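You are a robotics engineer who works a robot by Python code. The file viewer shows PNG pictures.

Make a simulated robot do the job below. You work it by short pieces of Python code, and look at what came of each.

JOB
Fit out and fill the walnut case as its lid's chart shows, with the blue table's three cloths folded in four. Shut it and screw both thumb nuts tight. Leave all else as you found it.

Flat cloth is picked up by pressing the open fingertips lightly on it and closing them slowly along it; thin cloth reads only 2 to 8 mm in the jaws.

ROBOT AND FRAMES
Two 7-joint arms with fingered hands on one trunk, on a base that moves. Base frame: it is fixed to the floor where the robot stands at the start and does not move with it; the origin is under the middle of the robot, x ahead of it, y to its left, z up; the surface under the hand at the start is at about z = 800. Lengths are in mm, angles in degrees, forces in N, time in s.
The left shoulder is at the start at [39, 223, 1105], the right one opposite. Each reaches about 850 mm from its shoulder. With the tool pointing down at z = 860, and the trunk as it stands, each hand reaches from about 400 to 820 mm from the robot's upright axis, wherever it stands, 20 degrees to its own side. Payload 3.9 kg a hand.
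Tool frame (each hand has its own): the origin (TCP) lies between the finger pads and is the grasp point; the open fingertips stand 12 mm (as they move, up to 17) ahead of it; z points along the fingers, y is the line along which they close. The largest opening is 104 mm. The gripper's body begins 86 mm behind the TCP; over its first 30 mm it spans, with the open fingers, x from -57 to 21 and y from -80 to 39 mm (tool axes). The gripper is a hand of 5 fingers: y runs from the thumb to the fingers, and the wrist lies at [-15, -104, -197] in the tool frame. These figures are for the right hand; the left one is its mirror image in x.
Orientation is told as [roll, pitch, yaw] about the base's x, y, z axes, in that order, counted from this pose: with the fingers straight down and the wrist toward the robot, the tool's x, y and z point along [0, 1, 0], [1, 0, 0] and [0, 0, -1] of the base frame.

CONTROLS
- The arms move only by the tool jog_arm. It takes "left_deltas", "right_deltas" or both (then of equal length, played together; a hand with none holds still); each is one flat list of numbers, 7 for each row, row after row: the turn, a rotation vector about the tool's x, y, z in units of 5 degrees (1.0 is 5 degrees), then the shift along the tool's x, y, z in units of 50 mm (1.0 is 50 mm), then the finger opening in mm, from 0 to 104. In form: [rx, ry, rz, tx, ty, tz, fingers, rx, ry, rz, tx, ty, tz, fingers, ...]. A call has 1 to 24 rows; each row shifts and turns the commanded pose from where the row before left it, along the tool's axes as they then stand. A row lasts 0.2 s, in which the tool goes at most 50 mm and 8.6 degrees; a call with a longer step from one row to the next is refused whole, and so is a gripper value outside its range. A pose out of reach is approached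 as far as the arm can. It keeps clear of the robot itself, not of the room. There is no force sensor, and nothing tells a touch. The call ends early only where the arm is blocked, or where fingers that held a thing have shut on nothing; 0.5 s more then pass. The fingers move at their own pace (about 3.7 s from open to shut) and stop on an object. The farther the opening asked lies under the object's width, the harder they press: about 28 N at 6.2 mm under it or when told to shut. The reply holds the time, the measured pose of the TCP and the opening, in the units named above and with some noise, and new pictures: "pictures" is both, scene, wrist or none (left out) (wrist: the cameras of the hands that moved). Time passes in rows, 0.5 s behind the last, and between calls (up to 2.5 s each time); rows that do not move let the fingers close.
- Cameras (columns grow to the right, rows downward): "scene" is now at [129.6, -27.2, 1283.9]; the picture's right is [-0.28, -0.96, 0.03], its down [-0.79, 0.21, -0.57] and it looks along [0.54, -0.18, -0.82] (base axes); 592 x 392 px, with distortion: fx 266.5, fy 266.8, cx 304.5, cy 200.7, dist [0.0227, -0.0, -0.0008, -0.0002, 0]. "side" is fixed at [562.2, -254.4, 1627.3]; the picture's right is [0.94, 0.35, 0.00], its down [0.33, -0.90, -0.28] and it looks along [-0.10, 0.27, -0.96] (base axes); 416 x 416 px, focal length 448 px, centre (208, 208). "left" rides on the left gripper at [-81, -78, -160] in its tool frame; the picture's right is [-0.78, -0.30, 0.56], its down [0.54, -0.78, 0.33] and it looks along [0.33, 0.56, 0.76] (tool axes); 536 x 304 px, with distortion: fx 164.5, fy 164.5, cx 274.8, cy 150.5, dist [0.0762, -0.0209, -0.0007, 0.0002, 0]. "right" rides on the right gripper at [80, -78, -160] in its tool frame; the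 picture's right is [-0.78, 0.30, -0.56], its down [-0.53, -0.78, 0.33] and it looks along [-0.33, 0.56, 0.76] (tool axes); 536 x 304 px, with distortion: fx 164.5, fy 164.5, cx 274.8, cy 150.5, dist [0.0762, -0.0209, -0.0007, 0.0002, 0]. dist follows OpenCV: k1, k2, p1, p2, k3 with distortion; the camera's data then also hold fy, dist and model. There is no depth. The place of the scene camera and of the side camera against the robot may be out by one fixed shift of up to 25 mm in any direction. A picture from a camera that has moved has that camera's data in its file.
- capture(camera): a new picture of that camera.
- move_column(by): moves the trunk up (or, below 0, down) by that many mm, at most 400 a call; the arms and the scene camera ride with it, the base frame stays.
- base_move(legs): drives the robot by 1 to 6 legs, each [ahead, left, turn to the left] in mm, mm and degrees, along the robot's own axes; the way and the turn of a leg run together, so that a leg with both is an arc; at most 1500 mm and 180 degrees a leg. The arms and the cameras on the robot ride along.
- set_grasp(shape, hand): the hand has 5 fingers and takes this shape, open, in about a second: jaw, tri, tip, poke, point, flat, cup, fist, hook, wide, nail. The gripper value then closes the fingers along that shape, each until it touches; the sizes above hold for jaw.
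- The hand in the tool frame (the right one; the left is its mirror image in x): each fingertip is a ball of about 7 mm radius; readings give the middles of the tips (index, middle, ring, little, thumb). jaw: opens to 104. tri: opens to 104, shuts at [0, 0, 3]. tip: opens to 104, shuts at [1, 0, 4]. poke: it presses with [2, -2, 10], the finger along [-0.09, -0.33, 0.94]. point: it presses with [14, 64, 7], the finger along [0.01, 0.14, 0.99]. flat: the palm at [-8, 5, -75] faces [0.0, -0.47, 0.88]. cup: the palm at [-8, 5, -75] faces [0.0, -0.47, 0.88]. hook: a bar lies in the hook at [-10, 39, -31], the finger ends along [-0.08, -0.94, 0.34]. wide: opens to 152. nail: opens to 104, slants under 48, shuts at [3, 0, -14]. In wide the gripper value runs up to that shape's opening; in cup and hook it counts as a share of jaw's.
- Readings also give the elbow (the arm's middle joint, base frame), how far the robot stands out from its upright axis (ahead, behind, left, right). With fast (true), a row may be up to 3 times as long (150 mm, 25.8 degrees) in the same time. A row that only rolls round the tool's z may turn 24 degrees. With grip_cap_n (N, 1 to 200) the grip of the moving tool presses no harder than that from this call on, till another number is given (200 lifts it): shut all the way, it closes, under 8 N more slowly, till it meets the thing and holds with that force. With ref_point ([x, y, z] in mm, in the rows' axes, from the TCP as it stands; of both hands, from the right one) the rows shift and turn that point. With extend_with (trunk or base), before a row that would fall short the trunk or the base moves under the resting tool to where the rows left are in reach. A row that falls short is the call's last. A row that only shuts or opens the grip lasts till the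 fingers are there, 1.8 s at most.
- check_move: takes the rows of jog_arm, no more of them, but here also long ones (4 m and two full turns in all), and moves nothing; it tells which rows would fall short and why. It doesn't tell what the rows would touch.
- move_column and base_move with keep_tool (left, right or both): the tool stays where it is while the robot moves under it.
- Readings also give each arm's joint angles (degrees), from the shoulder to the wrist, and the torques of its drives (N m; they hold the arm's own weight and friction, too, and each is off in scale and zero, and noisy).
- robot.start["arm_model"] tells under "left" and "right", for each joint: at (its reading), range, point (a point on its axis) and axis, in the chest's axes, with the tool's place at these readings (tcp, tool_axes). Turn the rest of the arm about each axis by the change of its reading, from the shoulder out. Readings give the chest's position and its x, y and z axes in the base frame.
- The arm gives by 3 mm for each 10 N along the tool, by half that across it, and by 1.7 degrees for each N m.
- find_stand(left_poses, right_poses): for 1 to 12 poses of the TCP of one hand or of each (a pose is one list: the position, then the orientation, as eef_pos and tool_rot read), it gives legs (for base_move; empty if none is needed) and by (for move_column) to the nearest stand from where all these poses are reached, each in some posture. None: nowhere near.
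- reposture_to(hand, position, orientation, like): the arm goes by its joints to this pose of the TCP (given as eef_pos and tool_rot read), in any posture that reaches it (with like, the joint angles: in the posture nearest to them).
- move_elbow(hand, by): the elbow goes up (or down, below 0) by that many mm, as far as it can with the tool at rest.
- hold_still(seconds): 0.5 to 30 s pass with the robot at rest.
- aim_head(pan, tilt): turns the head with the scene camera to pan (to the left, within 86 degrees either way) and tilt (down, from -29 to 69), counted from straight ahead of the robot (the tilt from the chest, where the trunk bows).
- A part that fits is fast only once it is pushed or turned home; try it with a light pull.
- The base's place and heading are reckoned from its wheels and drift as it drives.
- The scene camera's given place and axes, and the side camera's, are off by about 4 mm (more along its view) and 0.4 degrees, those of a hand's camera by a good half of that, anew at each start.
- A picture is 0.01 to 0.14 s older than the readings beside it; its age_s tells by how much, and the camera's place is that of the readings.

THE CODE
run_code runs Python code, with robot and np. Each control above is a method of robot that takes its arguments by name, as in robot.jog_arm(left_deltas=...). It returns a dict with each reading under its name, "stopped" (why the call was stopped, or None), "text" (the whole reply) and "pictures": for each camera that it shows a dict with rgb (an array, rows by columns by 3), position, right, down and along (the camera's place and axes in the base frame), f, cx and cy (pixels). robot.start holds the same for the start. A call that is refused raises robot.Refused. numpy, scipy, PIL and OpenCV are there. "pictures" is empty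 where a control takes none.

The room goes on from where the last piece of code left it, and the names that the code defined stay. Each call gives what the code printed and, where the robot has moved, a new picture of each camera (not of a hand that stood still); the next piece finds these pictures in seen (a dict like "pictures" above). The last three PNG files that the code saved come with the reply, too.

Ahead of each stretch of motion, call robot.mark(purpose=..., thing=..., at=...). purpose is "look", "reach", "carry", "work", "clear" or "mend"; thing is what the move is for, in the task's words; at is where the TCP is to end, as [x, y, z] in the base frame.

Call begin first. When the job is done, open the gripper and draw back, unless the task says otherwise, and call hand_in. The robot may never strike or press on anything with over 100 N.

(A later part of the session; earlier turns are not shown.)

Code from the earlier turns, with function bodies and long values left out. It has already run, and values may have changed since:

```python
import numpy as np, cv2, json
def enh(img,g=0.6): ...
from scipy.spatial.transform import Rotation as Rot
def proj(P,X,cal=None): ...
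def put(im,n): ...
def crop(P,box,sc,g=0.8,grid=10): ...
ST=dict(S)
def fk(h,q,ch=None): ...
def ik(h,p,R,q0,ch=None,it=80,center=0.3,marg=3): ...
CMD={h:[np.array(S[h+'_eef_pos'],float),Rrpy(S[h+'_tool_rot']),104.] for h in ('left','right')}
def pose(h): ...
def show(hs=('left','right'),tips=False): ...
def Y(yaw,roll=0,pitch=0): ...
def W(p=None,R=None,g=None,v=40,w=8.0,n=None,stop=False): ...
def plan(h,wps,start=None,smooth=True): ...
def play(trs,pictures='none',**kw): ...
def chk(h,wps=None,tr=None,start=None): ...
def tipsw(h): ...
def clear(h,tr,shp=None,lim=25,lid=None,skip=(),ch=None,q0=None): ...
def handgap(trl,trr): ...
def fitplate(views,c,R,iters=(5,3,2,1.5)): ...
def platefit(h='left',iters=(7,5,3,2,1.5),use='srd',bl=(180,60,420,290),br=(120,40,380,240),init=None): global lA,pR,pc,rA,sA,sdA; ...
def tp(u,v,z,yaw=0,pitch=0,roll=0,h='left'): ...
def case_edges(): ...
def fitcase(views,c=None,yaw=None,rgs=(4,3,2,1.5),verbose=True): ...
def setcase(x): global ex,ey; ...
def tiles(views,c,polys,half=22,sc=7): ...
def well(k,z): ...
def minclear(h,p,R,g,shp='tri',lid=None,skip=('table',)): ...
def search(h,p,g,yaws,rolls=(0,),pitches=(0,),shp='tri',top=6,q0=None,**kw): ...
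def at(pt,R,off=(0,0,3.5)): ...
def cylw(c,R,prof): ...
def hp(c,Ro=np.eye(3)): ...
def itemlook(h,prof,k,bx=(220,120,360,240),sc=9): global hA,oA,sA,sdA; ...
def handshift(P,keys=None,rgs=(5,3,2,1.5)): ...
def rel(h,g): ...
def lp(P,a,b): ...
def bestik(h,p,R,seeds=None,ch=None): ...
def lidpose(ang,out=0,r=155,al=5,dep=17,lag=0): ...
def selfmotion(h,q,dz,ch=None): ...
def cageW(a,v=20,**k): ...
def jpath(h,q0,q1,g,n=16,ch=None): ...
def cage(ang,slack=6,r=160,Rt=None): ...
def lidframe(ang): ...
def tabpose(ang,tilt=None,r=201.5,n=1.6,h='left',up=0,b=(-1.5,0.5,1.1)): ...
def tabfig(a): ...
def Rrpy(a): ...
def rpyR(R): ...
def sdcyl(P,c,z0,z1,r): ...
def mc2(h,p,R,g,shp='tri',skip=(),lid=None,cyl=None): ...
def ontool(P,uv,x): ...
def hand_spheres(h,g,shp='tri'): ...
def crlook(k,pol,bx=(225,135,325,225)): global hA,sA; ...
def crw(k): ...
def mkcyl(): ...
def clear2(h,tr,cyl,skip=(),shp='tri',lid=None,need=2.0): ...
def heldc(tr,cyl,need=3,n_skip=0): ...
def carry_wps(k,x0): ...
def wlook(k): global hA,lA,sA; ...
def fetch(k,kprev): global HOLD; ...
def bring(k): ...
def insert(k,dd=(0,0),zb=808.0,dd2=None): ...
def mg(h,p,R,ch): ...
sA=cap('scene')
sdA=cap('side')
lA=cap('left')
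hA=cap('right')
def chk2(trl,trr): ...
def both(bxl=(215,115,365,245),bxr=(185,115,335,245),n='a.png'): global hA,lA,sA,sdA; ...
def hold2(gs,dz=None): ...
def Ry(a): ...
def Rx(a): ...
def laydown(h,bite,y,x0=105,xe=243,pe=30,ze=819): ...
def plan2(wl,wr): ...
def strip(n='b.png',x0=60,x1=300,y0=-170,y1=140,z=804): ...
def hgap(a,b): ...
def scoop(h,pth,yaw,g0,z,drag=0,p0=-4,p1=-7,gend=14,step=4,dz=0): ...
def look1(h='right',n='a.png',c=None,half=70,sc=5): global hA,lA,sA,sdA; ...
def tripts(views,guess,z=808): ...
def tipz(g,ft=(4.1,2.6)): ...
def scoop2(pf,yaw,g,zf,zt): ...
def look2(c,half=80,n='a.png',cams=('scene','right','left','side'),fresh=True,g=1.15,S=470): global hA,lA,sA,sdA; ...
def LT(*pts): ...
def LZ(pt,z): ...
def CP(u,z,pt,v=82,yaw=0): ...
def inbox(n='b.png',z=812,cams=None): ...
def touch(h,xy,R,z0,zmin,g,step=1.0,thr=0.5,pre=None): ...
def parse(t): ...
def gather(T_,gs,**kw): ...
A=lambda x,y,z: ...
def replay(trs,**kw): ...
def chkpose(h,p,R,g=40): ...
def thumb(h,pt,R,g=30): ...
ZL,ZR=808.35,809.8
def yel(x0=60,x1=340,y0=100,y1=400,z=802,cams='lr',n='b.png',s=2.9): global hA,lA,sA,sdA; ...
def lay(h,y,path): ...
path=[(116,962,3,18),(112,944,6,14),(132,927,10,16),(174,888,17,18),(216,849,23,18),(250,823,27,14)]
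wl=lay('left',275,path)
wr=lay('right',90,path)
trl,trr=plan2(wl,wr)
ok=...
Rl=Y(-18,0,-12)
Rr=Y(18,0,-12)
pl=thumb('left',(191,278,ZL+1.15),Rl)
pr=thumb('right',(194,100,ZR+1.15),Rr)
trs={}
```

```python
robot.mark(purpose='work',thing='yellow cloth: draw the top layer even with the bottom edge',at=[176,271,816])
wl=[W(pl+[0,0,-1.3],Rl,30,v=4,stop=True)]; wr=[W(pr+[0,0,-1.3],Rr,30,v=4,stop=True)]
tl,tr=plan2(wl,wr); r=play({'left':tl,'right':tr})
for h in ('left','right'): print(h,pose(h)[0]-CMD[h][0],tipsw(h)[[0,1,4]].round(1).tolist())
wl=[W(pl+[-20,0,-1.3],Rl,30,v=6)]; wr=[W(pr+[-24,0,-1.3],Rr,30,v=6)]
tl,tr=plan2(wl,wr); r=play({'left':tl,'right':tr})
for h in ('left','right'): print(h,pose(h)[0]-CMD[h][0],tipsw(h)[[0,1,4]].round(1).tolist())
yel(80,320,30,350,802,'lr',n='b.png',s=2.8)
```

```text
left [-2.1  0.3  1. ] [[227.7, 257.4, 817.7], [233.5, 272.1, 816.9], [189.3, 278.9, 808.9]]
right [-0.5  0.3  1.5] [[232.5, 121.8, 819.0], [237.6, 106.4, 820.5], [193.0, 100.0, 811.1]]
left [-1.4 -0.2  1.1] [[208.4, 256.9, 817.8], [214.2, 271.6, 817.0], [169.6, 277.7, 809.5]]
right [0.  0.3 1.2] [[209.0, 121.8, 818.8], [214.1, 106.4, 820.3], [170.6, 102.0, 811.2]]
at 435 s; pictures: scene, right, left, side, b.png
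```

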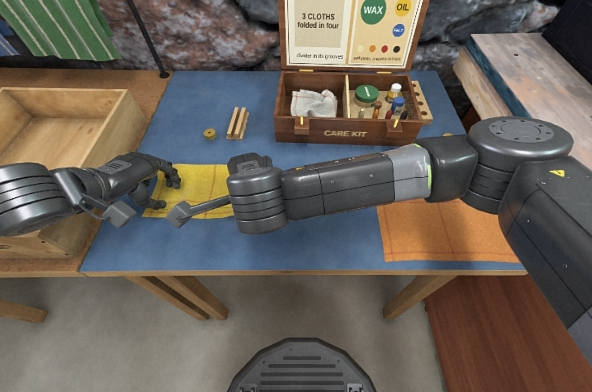

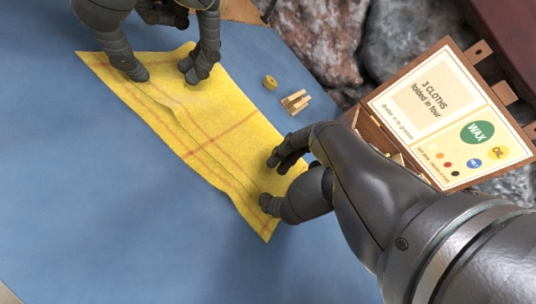

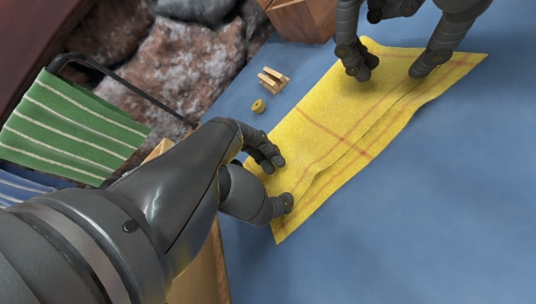

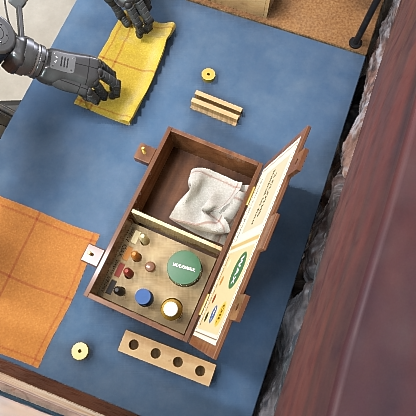

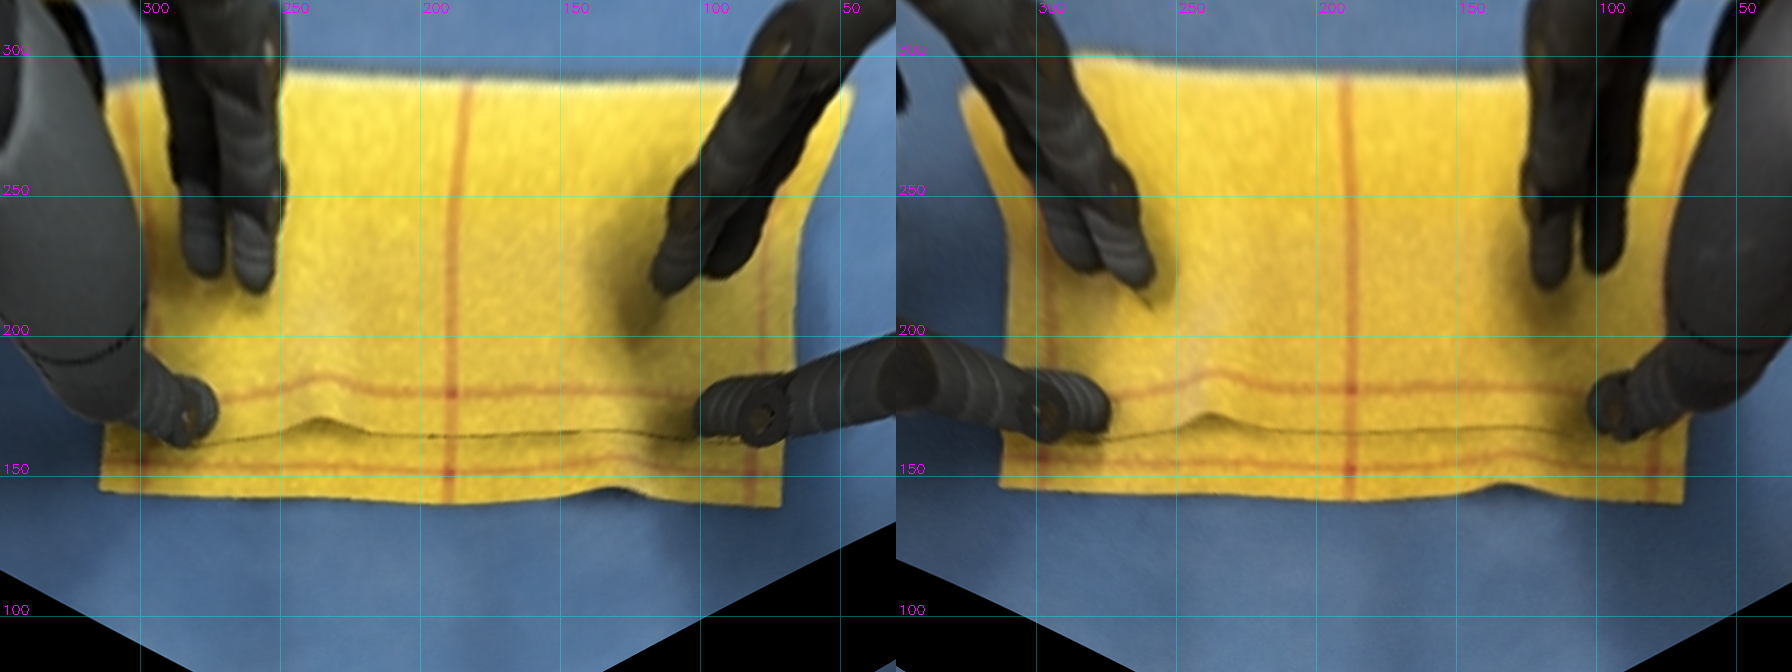

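```python
wl=[W(pl+[-37,1.5,-1.3],Rl,30,v=6)]; wr=[W(pr+[-45,-1.5,-1.3],Rr,30,v=6)]
tl,tr=plan2(wl,wr); r=play({'left':tl,'right':tr})
for h in ('left','right'): print(h,pose(h)[0]-CMD[h][0],tipsw(h)[[0,1,4]].round(1).tolist())
yel(80,320,30,350,802,'lr',n='b.png',s=2.8)
look2((265,190,810),half=110,fresh=False)
```

```text
left [-0.9 -0.2  1.4] [[191.9, 258.4, 818.1], [197.7, 273.1, 817.3], [153.1, 279.2, 809.8]]
right [0.1 0.2 1.5] [[188.1, 120.2, 819.0], [193.2, 104.8, 820.5], [149.1, 98.4, 811.4]]
at 436 s; pictures: scene, right, left, side, b.png, a.png
```

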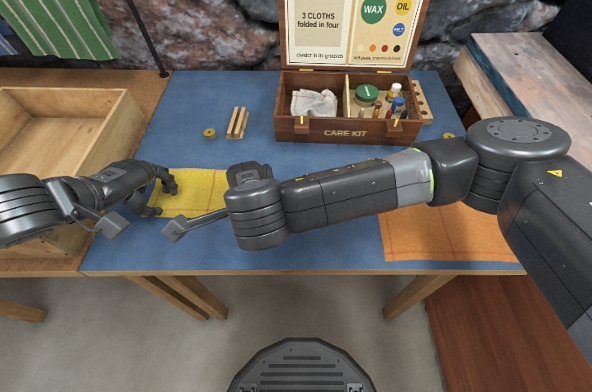

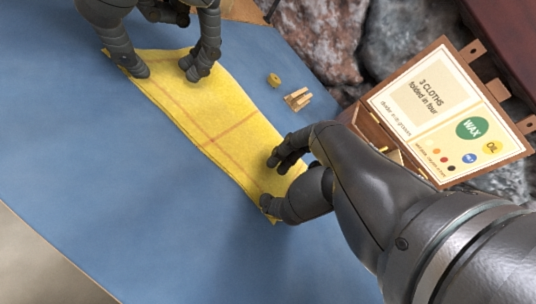

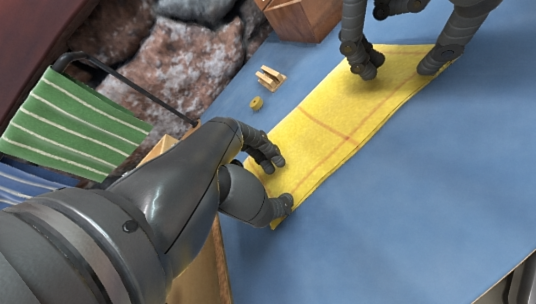

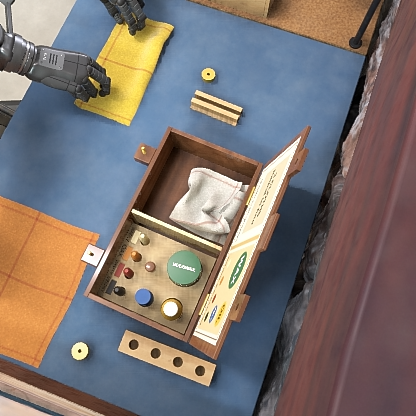

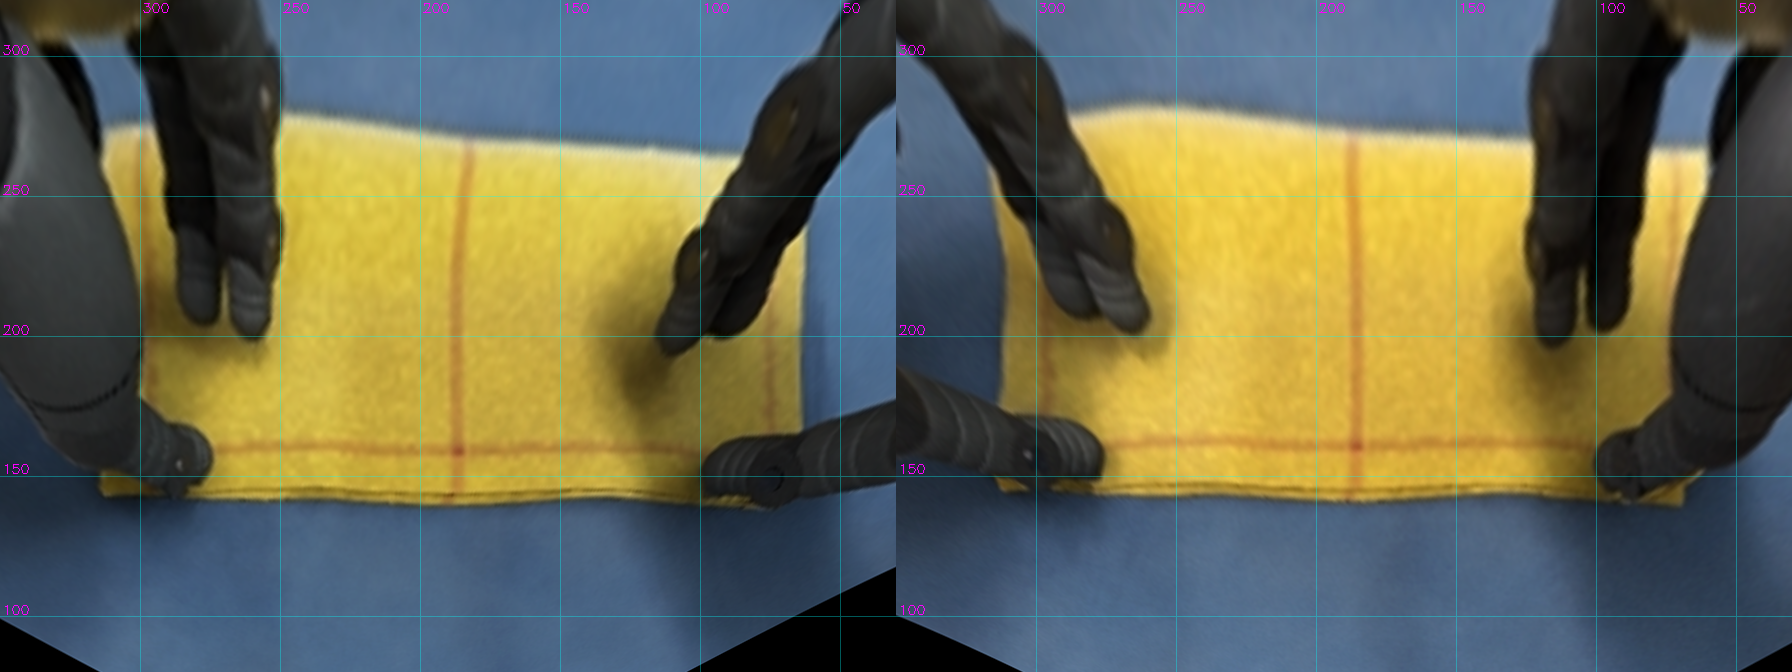

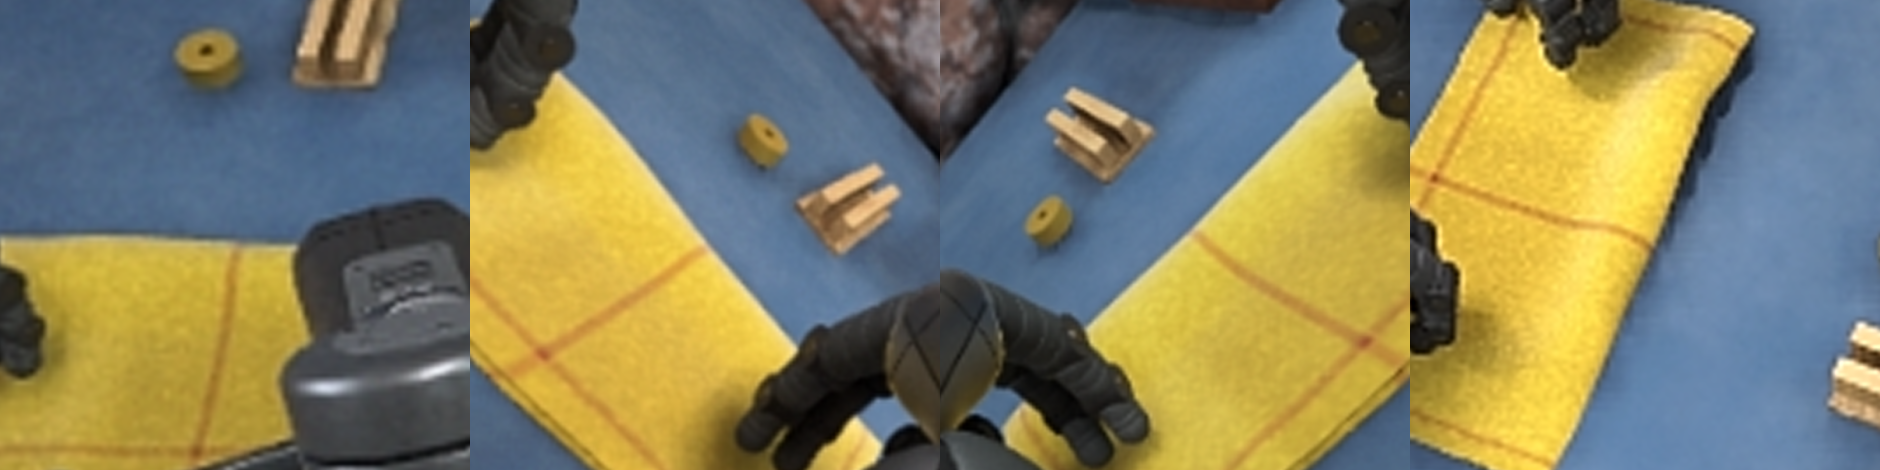

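```python
print(LT((703,247),(1197,235)))
print(LT((703,247),(1197,235),(238,250),(1650,243)))
# profile of the centre line from both hand cameras
def redline(P,z0=802):
    out=[]
    for x in np.arange(150,285,4.):
        ys=np.arange(170,205,0.25); pts=np.stack([x+0*ys,ys,z0+0*ys],1); uv=(proj(P,pts)-0.5).astype(np.float32)
        c=cv2.remap(P['rgb'],uv[None,:,0],uv[None,:,1],cv2.INTER_CUBIC)[0].astype(float)
        s=c[:,0]/(c[:,1]+1); s=s-np.median(s); w=np.clip(s-0.5*s.max(),0,None)
        out.append((x,(w*ys).sum()/w.sum(),s.max()))
    return np.array(out)
a=redline(lA); b=redline(hA)
print(lA['position'],hA['position'])
for (x,ya,sa),(_,yb,sb) in zip(a,b):
    pa=np.array(lA['position']); pb=np.array(hA['position'])
    # apparent y = y + (y-ycam)*h/(zc-z)
    ka=(ya-pa[1])/(pa[2]-802); kb=(yb-pb[1])/(pb[2]-802); hh=(ya-yb)/(ka-kb); print(x,round(ya,1),round(yb,1),'h',round(hh,1),'x',round(x-(x-pa[0])*hh/(pa[2]-802),1),round(sa,2),round(sb,2))
put(crop(sdA,(90,10,200,140),7,1.1),'a.png')
```

```text
(array([252.9, 185.3, 811.4]), np.float64(0.6815012410565373))
(array([263.4, 186.7, 804.5]), np.float64(2.4886020073614645))
[ 44.9 230.3 956.7] [ 40.3 146.8 959.2]
150.0 186.8 185.7 h -1.9 x 151.3 0.16 0.17
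154.0 186.5 185.8 h -1.4 x 155.0 0.15 0.15
158.0 186.6 186.0 h -1.2 x 158.9 0.31 0.18
162.0 186.7 185.8 h -1.8 x 163.4 0.17 0.27
166.0 186.8 185.8 h -2.0 x 167.6 0.15 0.16
170.0 187.0 185.6 h -2.7 x 172.2 0.14 0.16
174.0 187.0 185.6 h -2.8 x 176.3 0.14 0.15
178.0 187.1 185.5 h -3.0 x 180.5 0.15 0.14
182.0 187.2 185.6 h -3.1 x 184.7 0.14 0.14
186.0 187.3 185.5 h -3.3 x 189.0 0.14 0.15
190.0 187.1 185.4 h -3.2 x 193.0 0.15 0.14
194.0 187.1 185.5 h -3.1 x 197.0 0.15 0.14
198.0 187.1 185.7 h -2.7 x 200.6 0.13 0.15
202.0 187.2 185.6 h -3.0 x 205.1 0.14 0.15
206.0 187.2 185.7 h -2.8 x 208.9 0.13 0.15
210.0 187.3 185.6 h -3.1 x 213.4 0.13 0.13
214.0 187.3 185.5 h -3.4 x 217.7 0.15 0.14
218.0 187.1 185.6 h -2.9 x 221.3 0.15 0.15
222.0 187.1 185.9 h -2.3 x 224.6 0.14 0.14
226.0 186.8 185.6 h -2.3 x 228.7 0.15 0.15
230.0 186.5 185.9 h -1.1 x 231.3 0.17 0.16
234.0 186.2 186.3 h 0.2 x 233.8 0.15 0.15
238.0 185.7 186.4 h 1.3 x 236.4 0.15 0.15
242.0 185.4 186.7 h 2.4 x 239.0 0.15 0.15
246.0 184.8 186.7 h 3.6 x 241.4 0.14 0.16
250.0 184.4 187.1 h 4.7 x 243.7 0.14 0.16
254.0 183.8 187.3 h 6.3 x 245.5 0.15 0.15
258.0 183.2 187.3 h 7.2 x 248.1 0.14 0.13
262.0 183.0 187.1 h 7.4 x 251.6 0.12 0.13
266.0 182.7 187.3 h 8.1 x 254.4 0.07 0.11
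270.0 199.7 187.3 h -27.2 x 309.5 0.03 0.06
274.0 201.5 203.0 h 2.7 x 270.0 0.09 0.04
278.0 200.8 203.3 h 4.5 x 271.3 0.03 0.08
282.0 203.6 198.9 h -9.4 x 296.4 0.02 0.02
at 436 s; pictures: a.png
```

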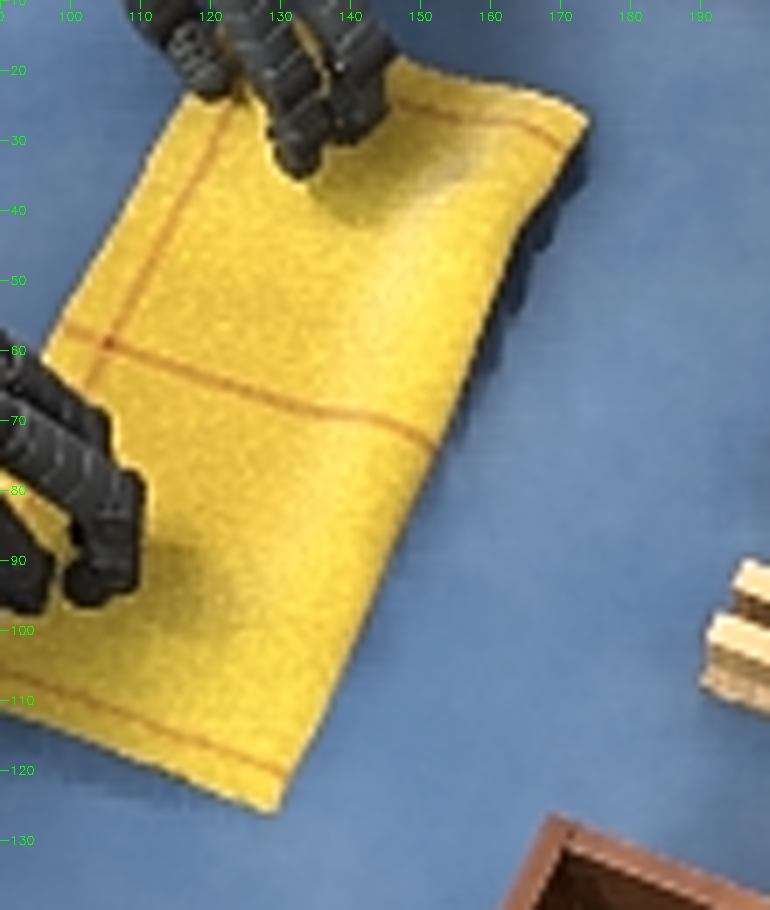

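```python
ch=None
print(ST['chest'] if 'chest' in ST else [k for k in ST])
print([ (j['range']) for j in robot.start['arm_model']['left']['joints']] if 'joints' in robot.start['arm_model']['left'] else robot.start['arm_model']['left'].keys())
qL0=np.array(ST['left_joint angles']); qR0=np.array(ST['right_joint angles'])
for yaw in (0,-15,-30):
  for pt in (0,20,35,50):
    for roll in (0,-20):
      q,e,m=ik('left',A(250,188,880 if pt else 812),Y(yaw,roll,pt),qL0,None,it=100); print('A',yaw,roll,pt,round(e,1),round(m),np.round(q))
for yaw in (75,90,105):
  for ln in (0,20,35,50):
    R=Ry(-ln)@Y(yaw); q,e,m=ik('right',A(205,188,825),R,qR0,None,it=100); print('B',yaw,ln,round(e,1),round(m),np.round(q))
```

```text
['stopped', 'text', 't', 'left_eef_pos', 'left_tool_rot', 'left_finger_gap', 'left_shape', 'left_fingertips', 'left_joint angles', 'left_joint torques', 'left_elbow', 'right_eef_pos', 'right_tool_rot', 'right_finger_gap', 'right_shape', 'right_fingertips', 'right_joint angles', 'right_joint torques', 'right_elbow', 'trunk travel left (down, up)', 'robot x, y, heading', 'stands out', 'chest position', 'chest axes', 'head pan, tilt', 'pictures', 'arm_model', "left joints allow a turn about the tool's z of", "right joints allow a turn about the tool's z of", 'stopped in row 5 (right hand)', 'stopped in row 6 (right hand)', 'stopped in row 2 (right hand)', 'stopped in row 5 (left hand)', 'stopped in row 4 (right hand)']
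dict_keys(['at', 'range', 'point', 'axis', 'slides', 'tcp', 'tool_axes'])
A 0 0 0 0.0 30 [ 60.  47. -63. 114.  36. -79.  60.]
A 0 -20 0 0.0 32 [ 55.  57. -60. 112.  48. -56.  62.]
A 0 0 20 0.0 31 [ 90.  44. -83.  99.  72. -84.  55.]
A 0 -20 20 0.0 36 [ 71.  50. -59. 100.  75. -79.  54.]
A 0 0 35 0.0 31 [100.  37. -97.  83.  93. -84.  46.]
A 0 -20 35 0.0 31 [ 83.  45. -74.  86.  91. -84.  51.]
A 0 0 50 0.0 28 [ 107.   26. -116.   65.  116.  -87.   33.]
A 0 -20 50 0.0 29 [ 97.  38. -97.  69. 112. -86.  43.]
A -15 0 0 0.0 32 [ 61.  51. -64. 112.  45. -68.  44.]
A -15 -20 0 0.0 38 [ 60.  58. -64. 106.  67. -49.  38.]
A -15 0 20 0.0 31 [ 86.  44. -77.  98.  73. -84.  38.]
A -15 -20 20 0.0 36 [ 74.  48. -62.  94.  83. -79.  36.]
A -15 0 35 0.0 31 [100.  36. -97.  82.  93. -84.  31.]
A -15 -20 35 0.0 31 [ 88.  42. -80.  80.  97. -84.  34.]
A -15 0 50 0.0 28 [ 107.   23. -117.   64.  114.  -87.   20.]
A -15 -20 50 0.0 29 [ 102.   31. -108.   62.  120.  -86.   26.]
A -30 0 0 0.0 35 [ 63.  54. -66. 109.  57. -59.  25.]
A -30 -20 0 0.0 46 [ 64.  56. -67.  98.  86. -49.  10.]
A -30 0 20 0.0 32 [ 84.  44. -74.  96.  76. -83.  21.]
A -30 -20 20 0.0 35 [ 77.  46. -65.  88.  89. -80.  18.]
A -30 0 35 0.0 31 [100.  35. -97.  82.  93. -84.  17.]
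A -30 -20 35 0.0 30 [ 92.  38. -88.  74. 103. -85.  17.]
A -30 0 50 0.0 27 [ 108.   21. -117.   65.  112.  -88.    8.]
A -30 -20 50 0.0 27 [ 105.   25. -116.   57.  125.  -88.   10.]
B 75 0 0.0 23 [ 89.   0. -96.  77.  83. -45.   3.]
B 75 20 0.0 25 [  89.    2. -100.   91.   47.  -46.   25.]
B 75 35 0.0 25 [  84.    2. -101.   97.   22.  -54.   33.]
B 75 50 0.0 25 [  76.    2. -102.  100.    1.  -61.   33.]
B 90 0 0.0 21 [ 88.  -2. -95.  69. 100. -48. -26.]
B 90 20 0.0 24 [  91.    1. -101.   86.   67.  -40.   -1.]
B 90 35 0.0 25 [  89.    2. -102.   94.   38.  -46.   14.]
B 90 50 0.0 25 [  82.    2. -102.   99.   15.  -55.   17.]
B 105 0 0.0 18 [ 87.  -5. -92.  59. 111. -57. -50.]
B 105 20 0.0 22 [  92.   -1. -100.   79.   86.  -43.  -30.]
B 105 35 0.0 23 [  90.    0. -101.   90.   56.  -44.  -12.]
B 105 50 0.0 24 [  85.    1. -101.   96.   30.  -52.   -3.]
at 436 s; pictures: none, as the robot has not moved
```

```python
def armgap(a,b,qa=None,qb=None):
    out=[]
    S={}
    for h,t,q0 in (('left',a,qa if qa is not None else qL0),('right',b,qb if qb is not None else qR0)):
        C,r,nm=hand_spheres(h,t[2],ST[h+'_shape']); P=t[0]+C@t[1].T; q,e,m=ik(h,t[0],t[1],q0,None,it=100); J=fk(h,q,None)[2]
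        S[h]=(np.vstack([P,np.linspace(J[3],J[5],6)]),np.concatenate([r,[58,50,45,45,45,45]]),nm+['elbow']+['forearm']*5)
    D=np.linalg.norm(S['left'][0][:,None]-S['right'][0][None],axis=2)-S['left'][1][:,None]-S['right'][1][None]; j=np.unravel_index(D.argmin(),D.shape)
    return round(float(D.min())),S['left'][2][j[0]],S['right'][2][j[1]]
for za in (870,890):
  for pa,ya,ra in ((35,0,0),(45,0,0),(35,-20,-15),(45,-20,-15)):
    for ln in (20,35,45):
        a=(A(252,188,za),Y(ya,ra,pa),3); zb=800+(za-800)*0.5-14; b=(A(203,188,zb),Ry(-ln)@Y(90),70)
        C,r,nm=hand_spheres('right',70,'tri'); P=b[0]+C@b[1].T; j=(P[:,2]-r).argmin()
        print(za,pa,ya,ra,ln,armgap(a,b),armgap(a,(b[0],b[1],5)),round((P[:,2]-r).min()),nm[j])
```

```text
870 35 0 0 20 (0, 'thumb', 'curled') (0, 'thumb', 'curled') 807 finger
870 35 0 0 35 (13, 'thumb', 'curled') (13, 'thumb', 'curled') 806 finger
870 35 0 0 45 (23, 'thumb', 'curled') (23, 'thumb', 'curled') 805 finger
870 45 0 0 20 (0, 'thumb', 'curled') (0, 'thumb', 'curled') 807 finger
870 45 0 0 35 (14, 'thumb', 'curled') (14, 'thumb', 'curled') 806 finger
870 45 0 0 45 (24, 'thumb', 'curled') (24, 'thumb', 'curled') 805 finger
870 35 -20 -15 20 (-1, 'thumb', 'curled') (-1, 'thumb', 'curled') 807 finger
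870 35 -20 -15 35 (13, 'thumb', 'curled') (13, 'thumb', 'curled') 806 finger
870 35 -20 -15 45 (23, 'thumb', 'curled') (23, 'thumb', 'curled') 805 finger
870 45 -20 -15 20 (0, 'thumb', 'curled') (0, 'thumb', 'curled') 807 finger
870 45 -20 -15 35 (14, 'thumb', 'curled') (14, 'thumb', 'curled') 806 finger
870 45 -20 -15 45 (24, 'thumb', 'curled') (24, 'thumb', 'curled') 805 finger
890 35 0 0 20 (3, 'thumb', 'curled') (3, 'thumb', 'curled') 817 finger
890 35 0 0 35 (13, 'thumb', 'curled') (13, 'thumb', 'curled') 816 finger
890 35 0 0 45 (23, 'thumb', 'curled') (23, 'thumb', 'curled') 815 finger
890 45 0 0 20 (4, 'thumb', 'curled') (4, 'thumb', 'curled') 817 finger
890 45 0 0 35 (14, 'thumb', 'curled') (14, 'thumb', 'curled') 816 finger
890 45 0 0 45 (24, 'thumb', 'curled') (24, 'thumb', 'curled') 815 finger
890 35 -20 -15 20 (2, 'thumb', 'curled') (2, 'thumb', 'curled') 817 finger
890 35 -20 -15 35 (13, 'thumb', 'curled') (13, 'thumb', 'curled') 816 finger
890 35 -20 -15 45 (23, 'thumb', 'curled') (23, 'thumb', 'curled') 815 finger
890 45 -20 -15 20 (3, 'thumb', 'curled') (3, 'thumb', 'curled') 817 finger
890 45 -20 -15 35 (14, 'thumb', 'curled') (14, 'thumb', 'curled') 816 finger
890 45 -20 -15 45 (24, 'thumb', 'curled') (24, 'thumb', 'curled') 815 finger
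at 436 s; pictures: none, as the robot has not moved
```

```python
def scoopT(h,pt_,yaw,g,zt,zf):
    """pose with the thumb centre at pt_(x,y), height zt, and the finger centres at height zf"""
    o=g/2+7.3; s=(zf-zt+0.8)/(2*o); R=Y(yaw,0,-np.degrees(np.arcsin(s)))
    return (thumb(h,(pt_[0],pt_[1],zt),R,g),R,float(g))
pA,RA,gA=scoopT('left',(227,188),0,44,810.3,807.6); print(pA,rpyR(RA))
pl0,pr0=CMD['left'][0].copy(),CMD['right'][0].copy()
wl=[W(pl0+[0,0,10],Rl,30,v=10),W(pl0+[12,-12,26],None,34,v=25),W(pA+[-4,8,26],RA,gA,v=35),W(pA+[0,0,9],RA,gA,v=15)]
RB=Ry(-38)@Y(90); pW=A(165,10,872)
wr=[W(pr0+[0,0,10],Rr,30,v=10),W(pr0+[0,-25,32],Y(24,0,-12),36,v=30),W(pW,Ry(-30)@Y(80),72,v=35,w=8.3)]
tl=plan('left',wl); tr=plan('right',wr); print(len(tl),len(tr))
clear('left',tl); clear('right',tr); handgap(tl,tr)
print([armgap(tl[min(i,len(tl)-1)],tr[i]) for i in range(0,len(tr),2)])
print(chk('left',tr=tl)[:300]); print(chk('right',tr=tr)[:300])
```

```text
[256.9 188.  812.1] [0.  1.9 0. ]
8 11
ik err 0.0 margin 14 end q [ 63.  46. -64. 112.  40. -80.  59.] {'table': (4.3, 'thumb', 0)}
ik err 0.0 margin 17 end q [ 105.   32. -114.  127.   33.  -42.   35.] {'table': (6.0, 'thumb', 0)}
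hands (29, 'cam', 'cam', 0)
[(29, 'cam', 'cam'), (52, 'cam', 'cam'), (52, 'cam', 'palm'), (34, 'cam', 'finger'), (40, 'cam', 'curled'), (44, 'cam', 'curled')]
every row is in reach
left fingertips at the last pose, as now bent (base frame): [[278.0, 180.0, 817.0], [278.0, 196.0, 817.0], [251.0, 213.0, 876.0], [250.0, 224.0, 884.0], [233.0, 188.0, 819.0]]
every row is in reach
right fingertips at the last pose, as now bent (base frame): [[163.0, 33.0, 866.0], [177.0, 30.0, 874.0], [158.0, -1.0, 931.0], [164.0, -5.0, 943.0], [163.0, -13.0, 867.0]]
at 436 s; pictures: scene, side
```

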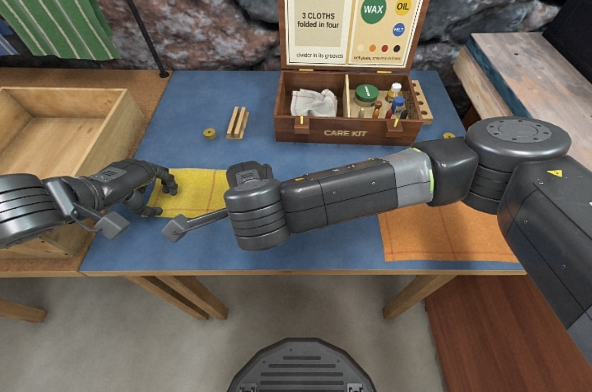

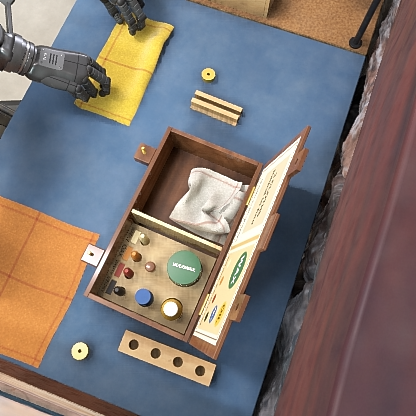

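```python
pW=A(180,-5,874)
wr=[W(pr0+[0,0,10],Rr,30,v=10),W(pr0+[3,-30,32],Y(24,0,-12),36,v=30),W(pW,Ry(-30)@Y(80),72,v=35,w=8.3)]
wl=[W(pl0+[0,0,10],Rl,30,v=10),W(pl0+[12,-12,26],None,34,v=18),W(pA+[-4,8,26],RA,gA,v=22),W(pA+[0,0,9],RA,gA,v=10)]
tl=plan('left',wl); tr=plan('right',wr); print(len(tl),len(tr))
gaps=[armgap(tl[min(i,len(tl)-1)],tr[min(i,len(tr)-1)])[0] for i in range(max(len(tl),len(tr)))]; print(gaps); assert min(gaps)>20
robot.mark(purpose='reach',thing='yellow cloth: middle of its crease',at=[257,188,821])
r=play({'left':tl,'right':tr}); show(); print(tipsw('left').round(1))
yel(100,320,30,350,802,'ls',n='b.png',s=2.8)
look2((250,188,810),half=70,fresh=False)
```

```text
10 12
[29, 36, 51, 62, 79, 64, 50, 47, 44, 48, 54, 56]
left t 439.2 [255.3, 187.5, 821.6] [0.2, 2.0, -0.1] gap 43.7 | cmd [256.9 188.  821.1] [0.  1.9 0. ] 44.0 | q [63.8, 47.2, -65.2, 112.3, 40.2, -79.9, 59.6] elbow [-14.0, 450.1, 988.0]
right t 439.2 [179.8, -5.4, 874.0] [-29.8, -5.0, 81.4] gap 71.6 | cmd [180.  -5. 874.] [-29.6  -5.   81.3] 72.0 | q [104.8, 35.0, -112.9, 125.9, 35.7, -39.9, 30.1] elbow [56.0, -397.1, 1142.0]
[[283.7 179.4 817.3]
 [284.2 195.2 815.7]
 [250.5 212.2 876.6]
 [249.8 223.  883.5]
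 [225.1 187.2 819.8]]
at 439 s; pictures: scene, right, left, side, b.png, a.png
```

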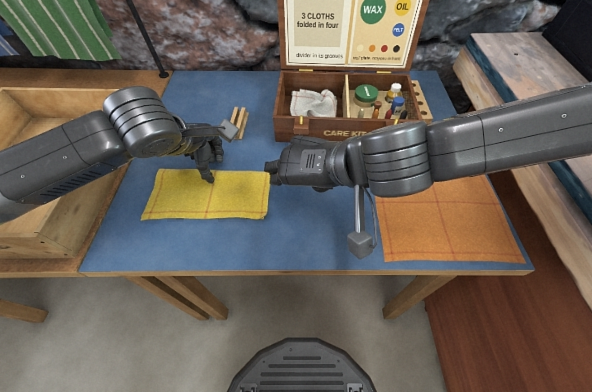

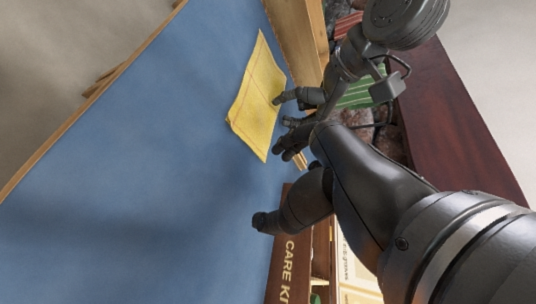

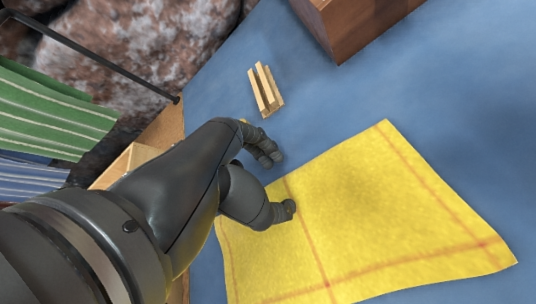

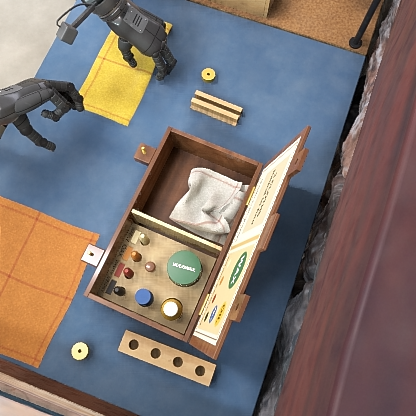

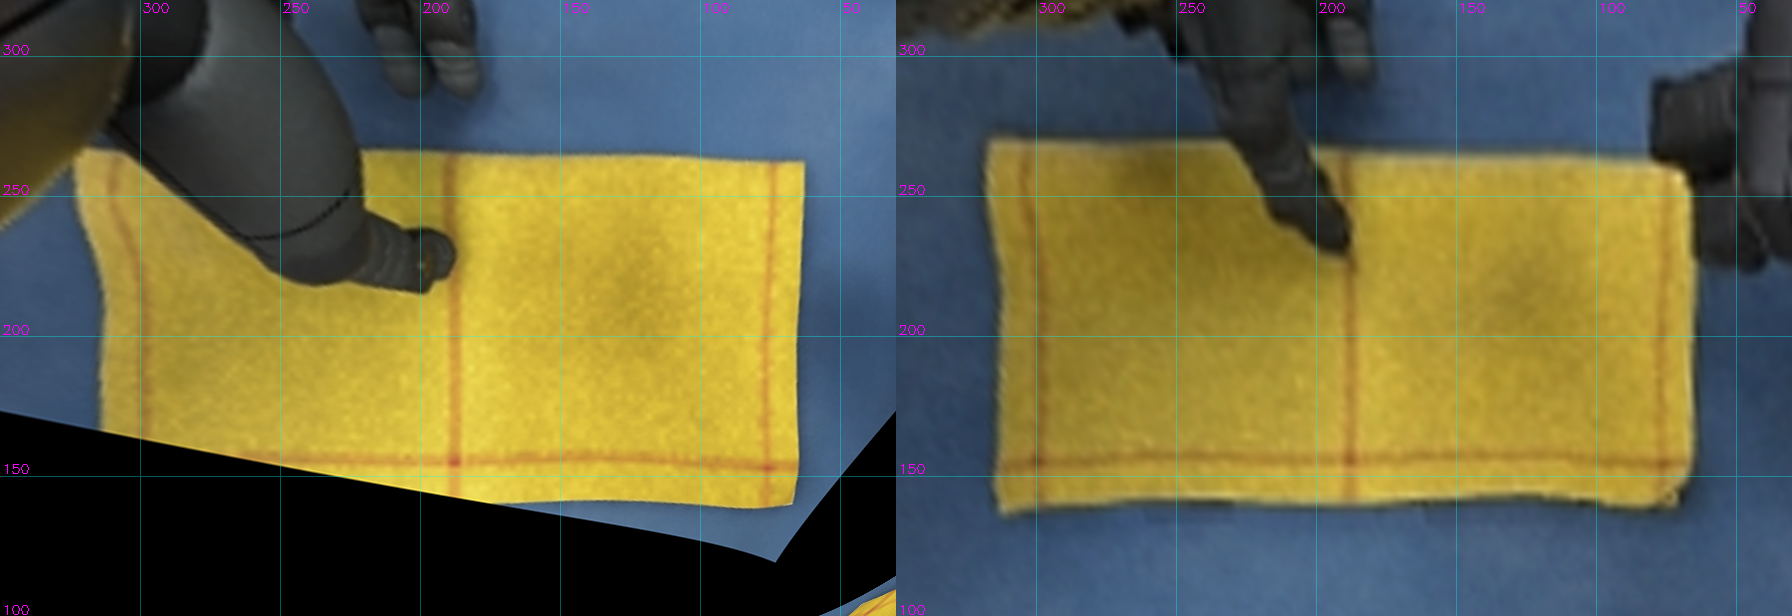

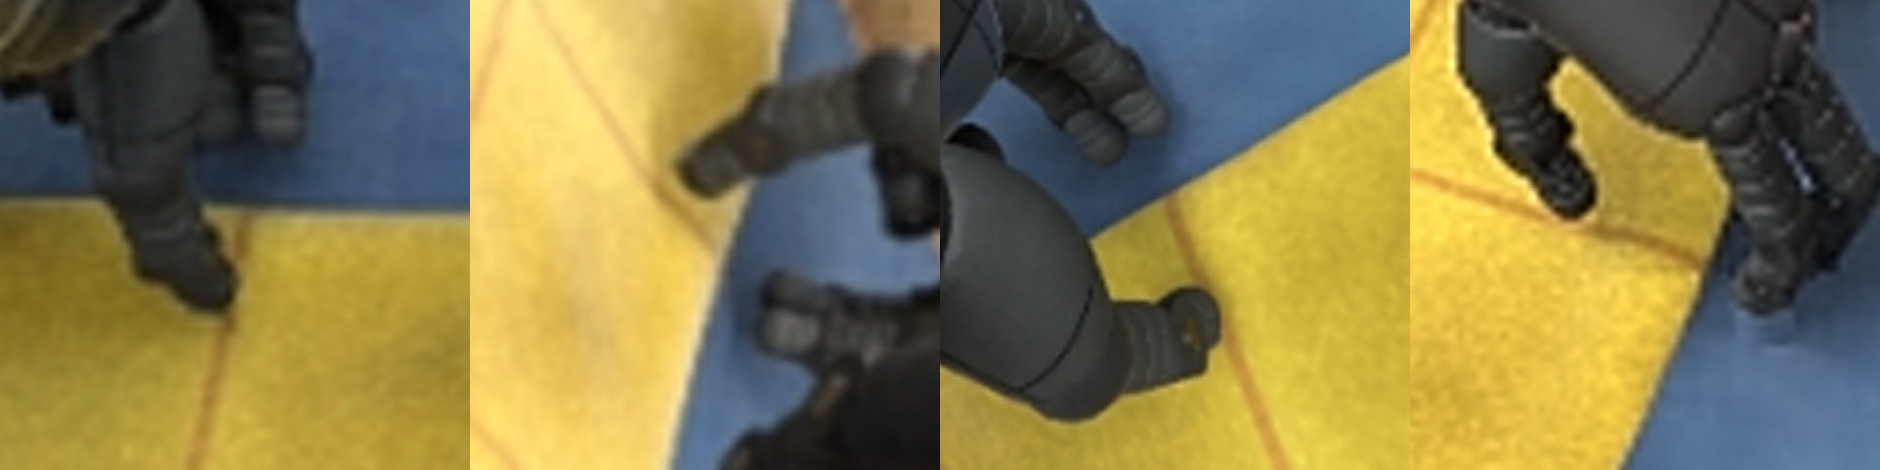

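```python
tpt=(231.5,188.0)
p1,R1,g1=scoopT('left',tpt,0,40,809.2,807.6)
tl=plan('left',[W(p1+[0,0,3],R1,g1,v=6),W(p1,R1,g1,v=3,stop=True)])
r=play({'left':tl}); print(pose('left')[0]-CMD['left'][0],tipsw('left')[[0,1,4]].round(1).tolist())
tl=[scoopT('left',tpt,0,g,809.2,807.6) for g in (36,32,28,24,20,16)]
r=replay({'left':tl},grip_cap_n=9); print(ST['left_finger_gap'],pose('left')[0]-CMD['left'][0],tipsw('left')[[0,1,4]].round(1).tolist())
look2((245,188,810),half=60)
```

```text
[-1.2 -0.4  0.3] [[285.1, 179.1, 807.2], [284.8, 197.3, 807.7], [230.1, 187.4, 809.4]]
19.9 [-1.6 -0.6  1. ] [[259.9, 179.5, 809.5], [260.5, 196.3, 809.0], [235.8, 187.0, 812.0]]
at 443 s; pictures: scene, left, side, a.png
```

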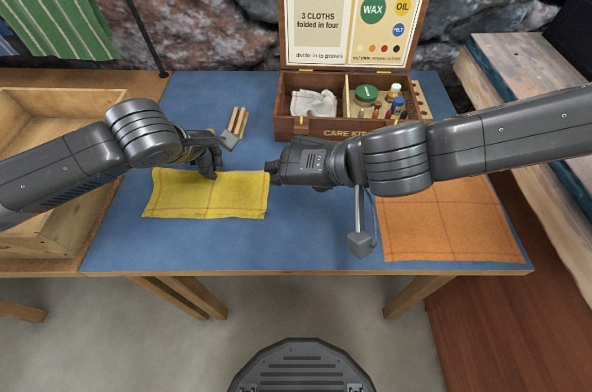

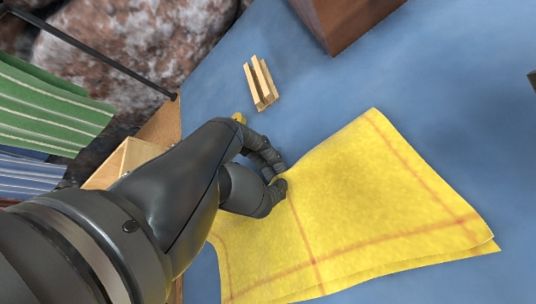

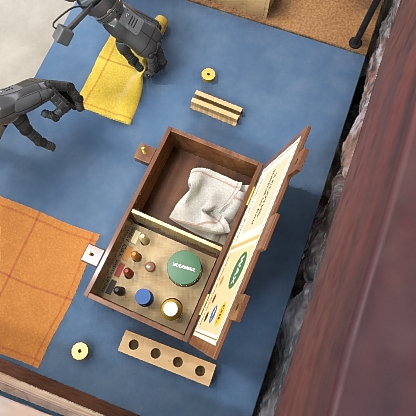

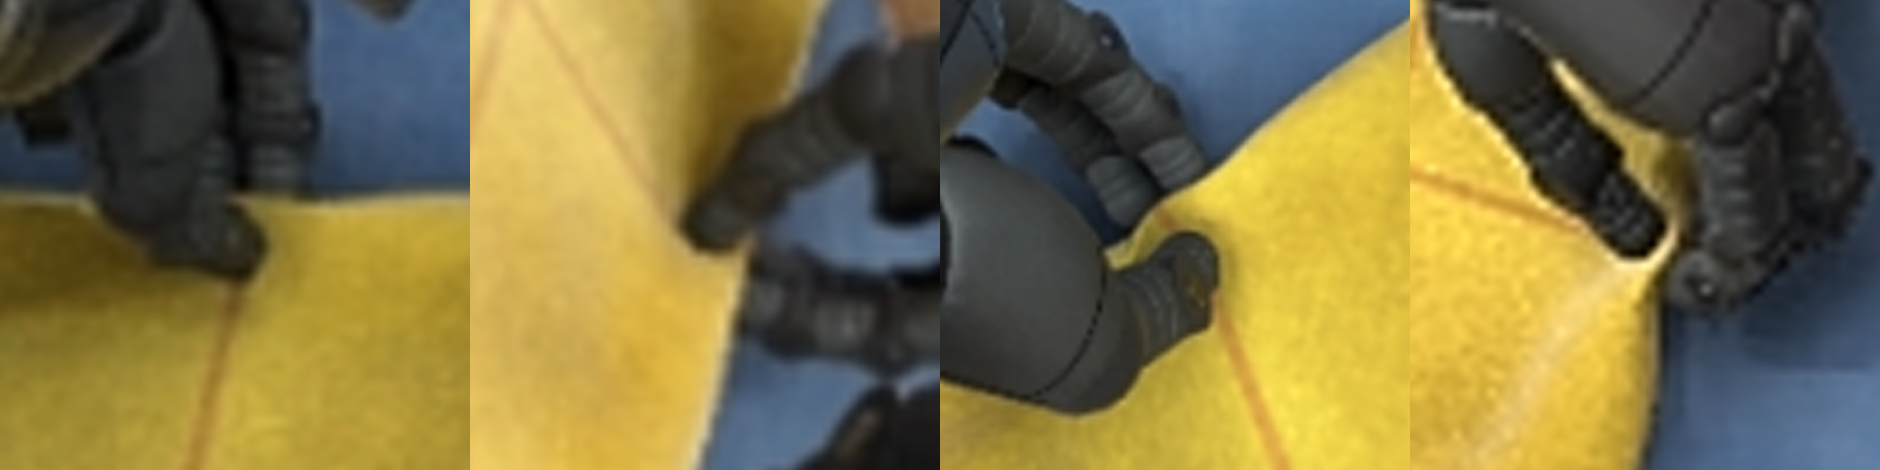

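```python
tl=[scoopT('left',tpt,0,g,809.2,807.6) for g in (12,8,4)]; tl+=[(tl[-1][0],tl[-1][1],0.)]*2
r=replay({'left':tl},grip_cap_n=9); print(ST['left_finger_gap'],pose('left')[0]-CMD['left'][0],tipsw('left')[[0,1,4]].round(1).tolist(),ST['left_fingertips'])
look2((242,188,810),half=60)
```

```text
9.8 [-0.8 -0.4  0.7] [[250.1, 179.3, 808.1], [248.4, 195.6, 809.6], [234.4, 186.7, 811.9]] [[-8.3, 9.7, 3.8], [8.0, 7.9, 2.4], [24.6, -4.8, -64.9], [37.2, -5.7, -69.8], [-0.9, -6.2, 0.7]]
at 446 s; pictures: scene, left, side, a.png
```

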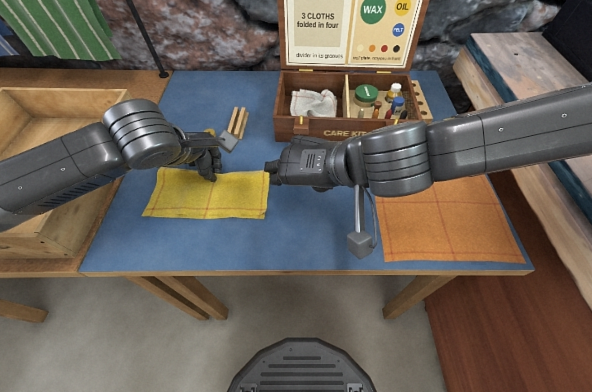

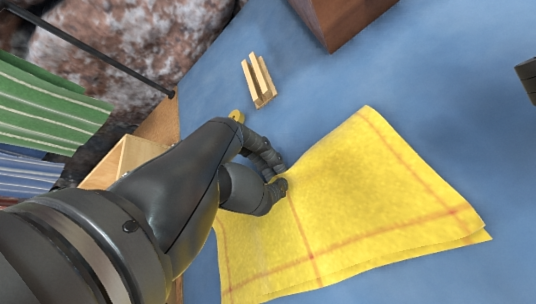

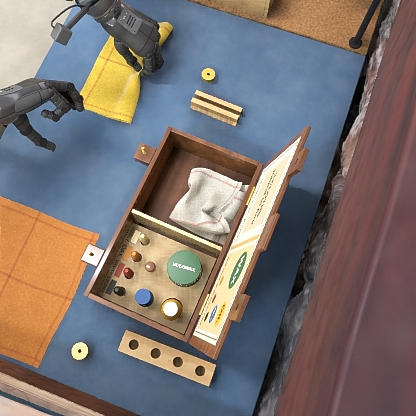

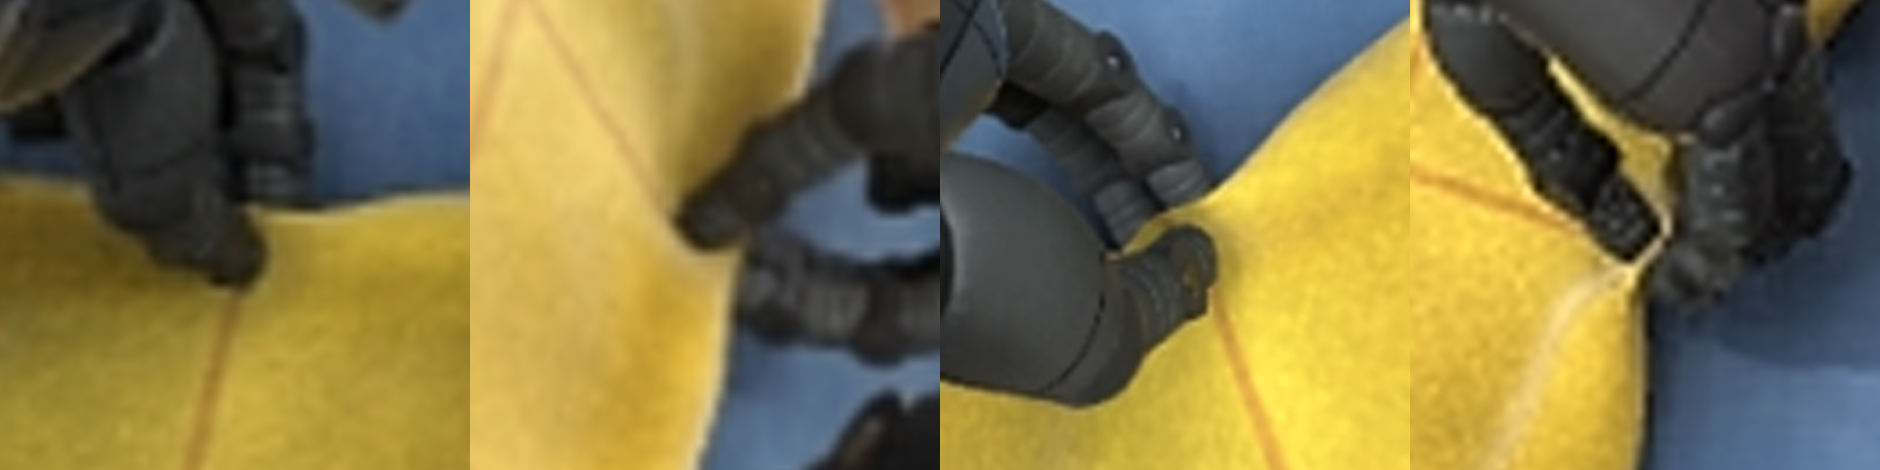

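```python
p0=CMD['left'][0].copy()
wl=[W(p0+[0,0,10],None,0,v=8),W(A(238,188,850),Y(0,0,20),0,v=14),W(A(236,188,880),Y(0,0,42),0,v=12,w=7)]
tl=plan('left',wl); print(len(tl)); clear('left',tl); g_=[armgap(t,CMD['right'])[0] for t in tl]; print(g_); assert min(g_)>15
robot.mark(purpose='work',thing='yellow cloth: raise its middle for the second fold',at=[236,188,880])
r=replay({'left':tl}); show(); print(ST['left_fingertips'])
look2((205,188,835),half=130)
```

```text
9
ik err 0.0 margin 27 end q [ 102.   35. -102.   80.  100.  -87.   43.] {'table': (3.0, 'finger', 0)}
[51, 56, 63, 73, 86, 100, 114, 126, 130]
left t 448.9 [234.9, 187.7, 879.8] [0.1, 42.1, 0.1] gap 4.7 | cmd [236. 188. 880.] [ 0. 42.  0.] 0.0 | q [81.9, 34.3, -68.8, 80.5, 79.8, -104.6, 43.8] elbow [56.0, 391.0, 1046.0]
right t 448.9 [179.7, -5.4, 873.9] [-29.7, -5.1, 81.3] gap 71.6 | cmd [180.  -5. 874.] [-29.6  -5.   81.3] 72.0 | q [104.8, 35.0, -112.9, 125.9, 35.7, -40.1, 30.3] elbow [56.0, -397.1, 1142.0]
[[-8.7, 7.6, 4.4], [8.5, 6.8, 3.6], [25.2, -4.6, -65.9], [37.2, -5.7, -69.8], [-0.9, -6.2, 0.7]]
at 449 s; pictures: scene, left, side, a.png
```

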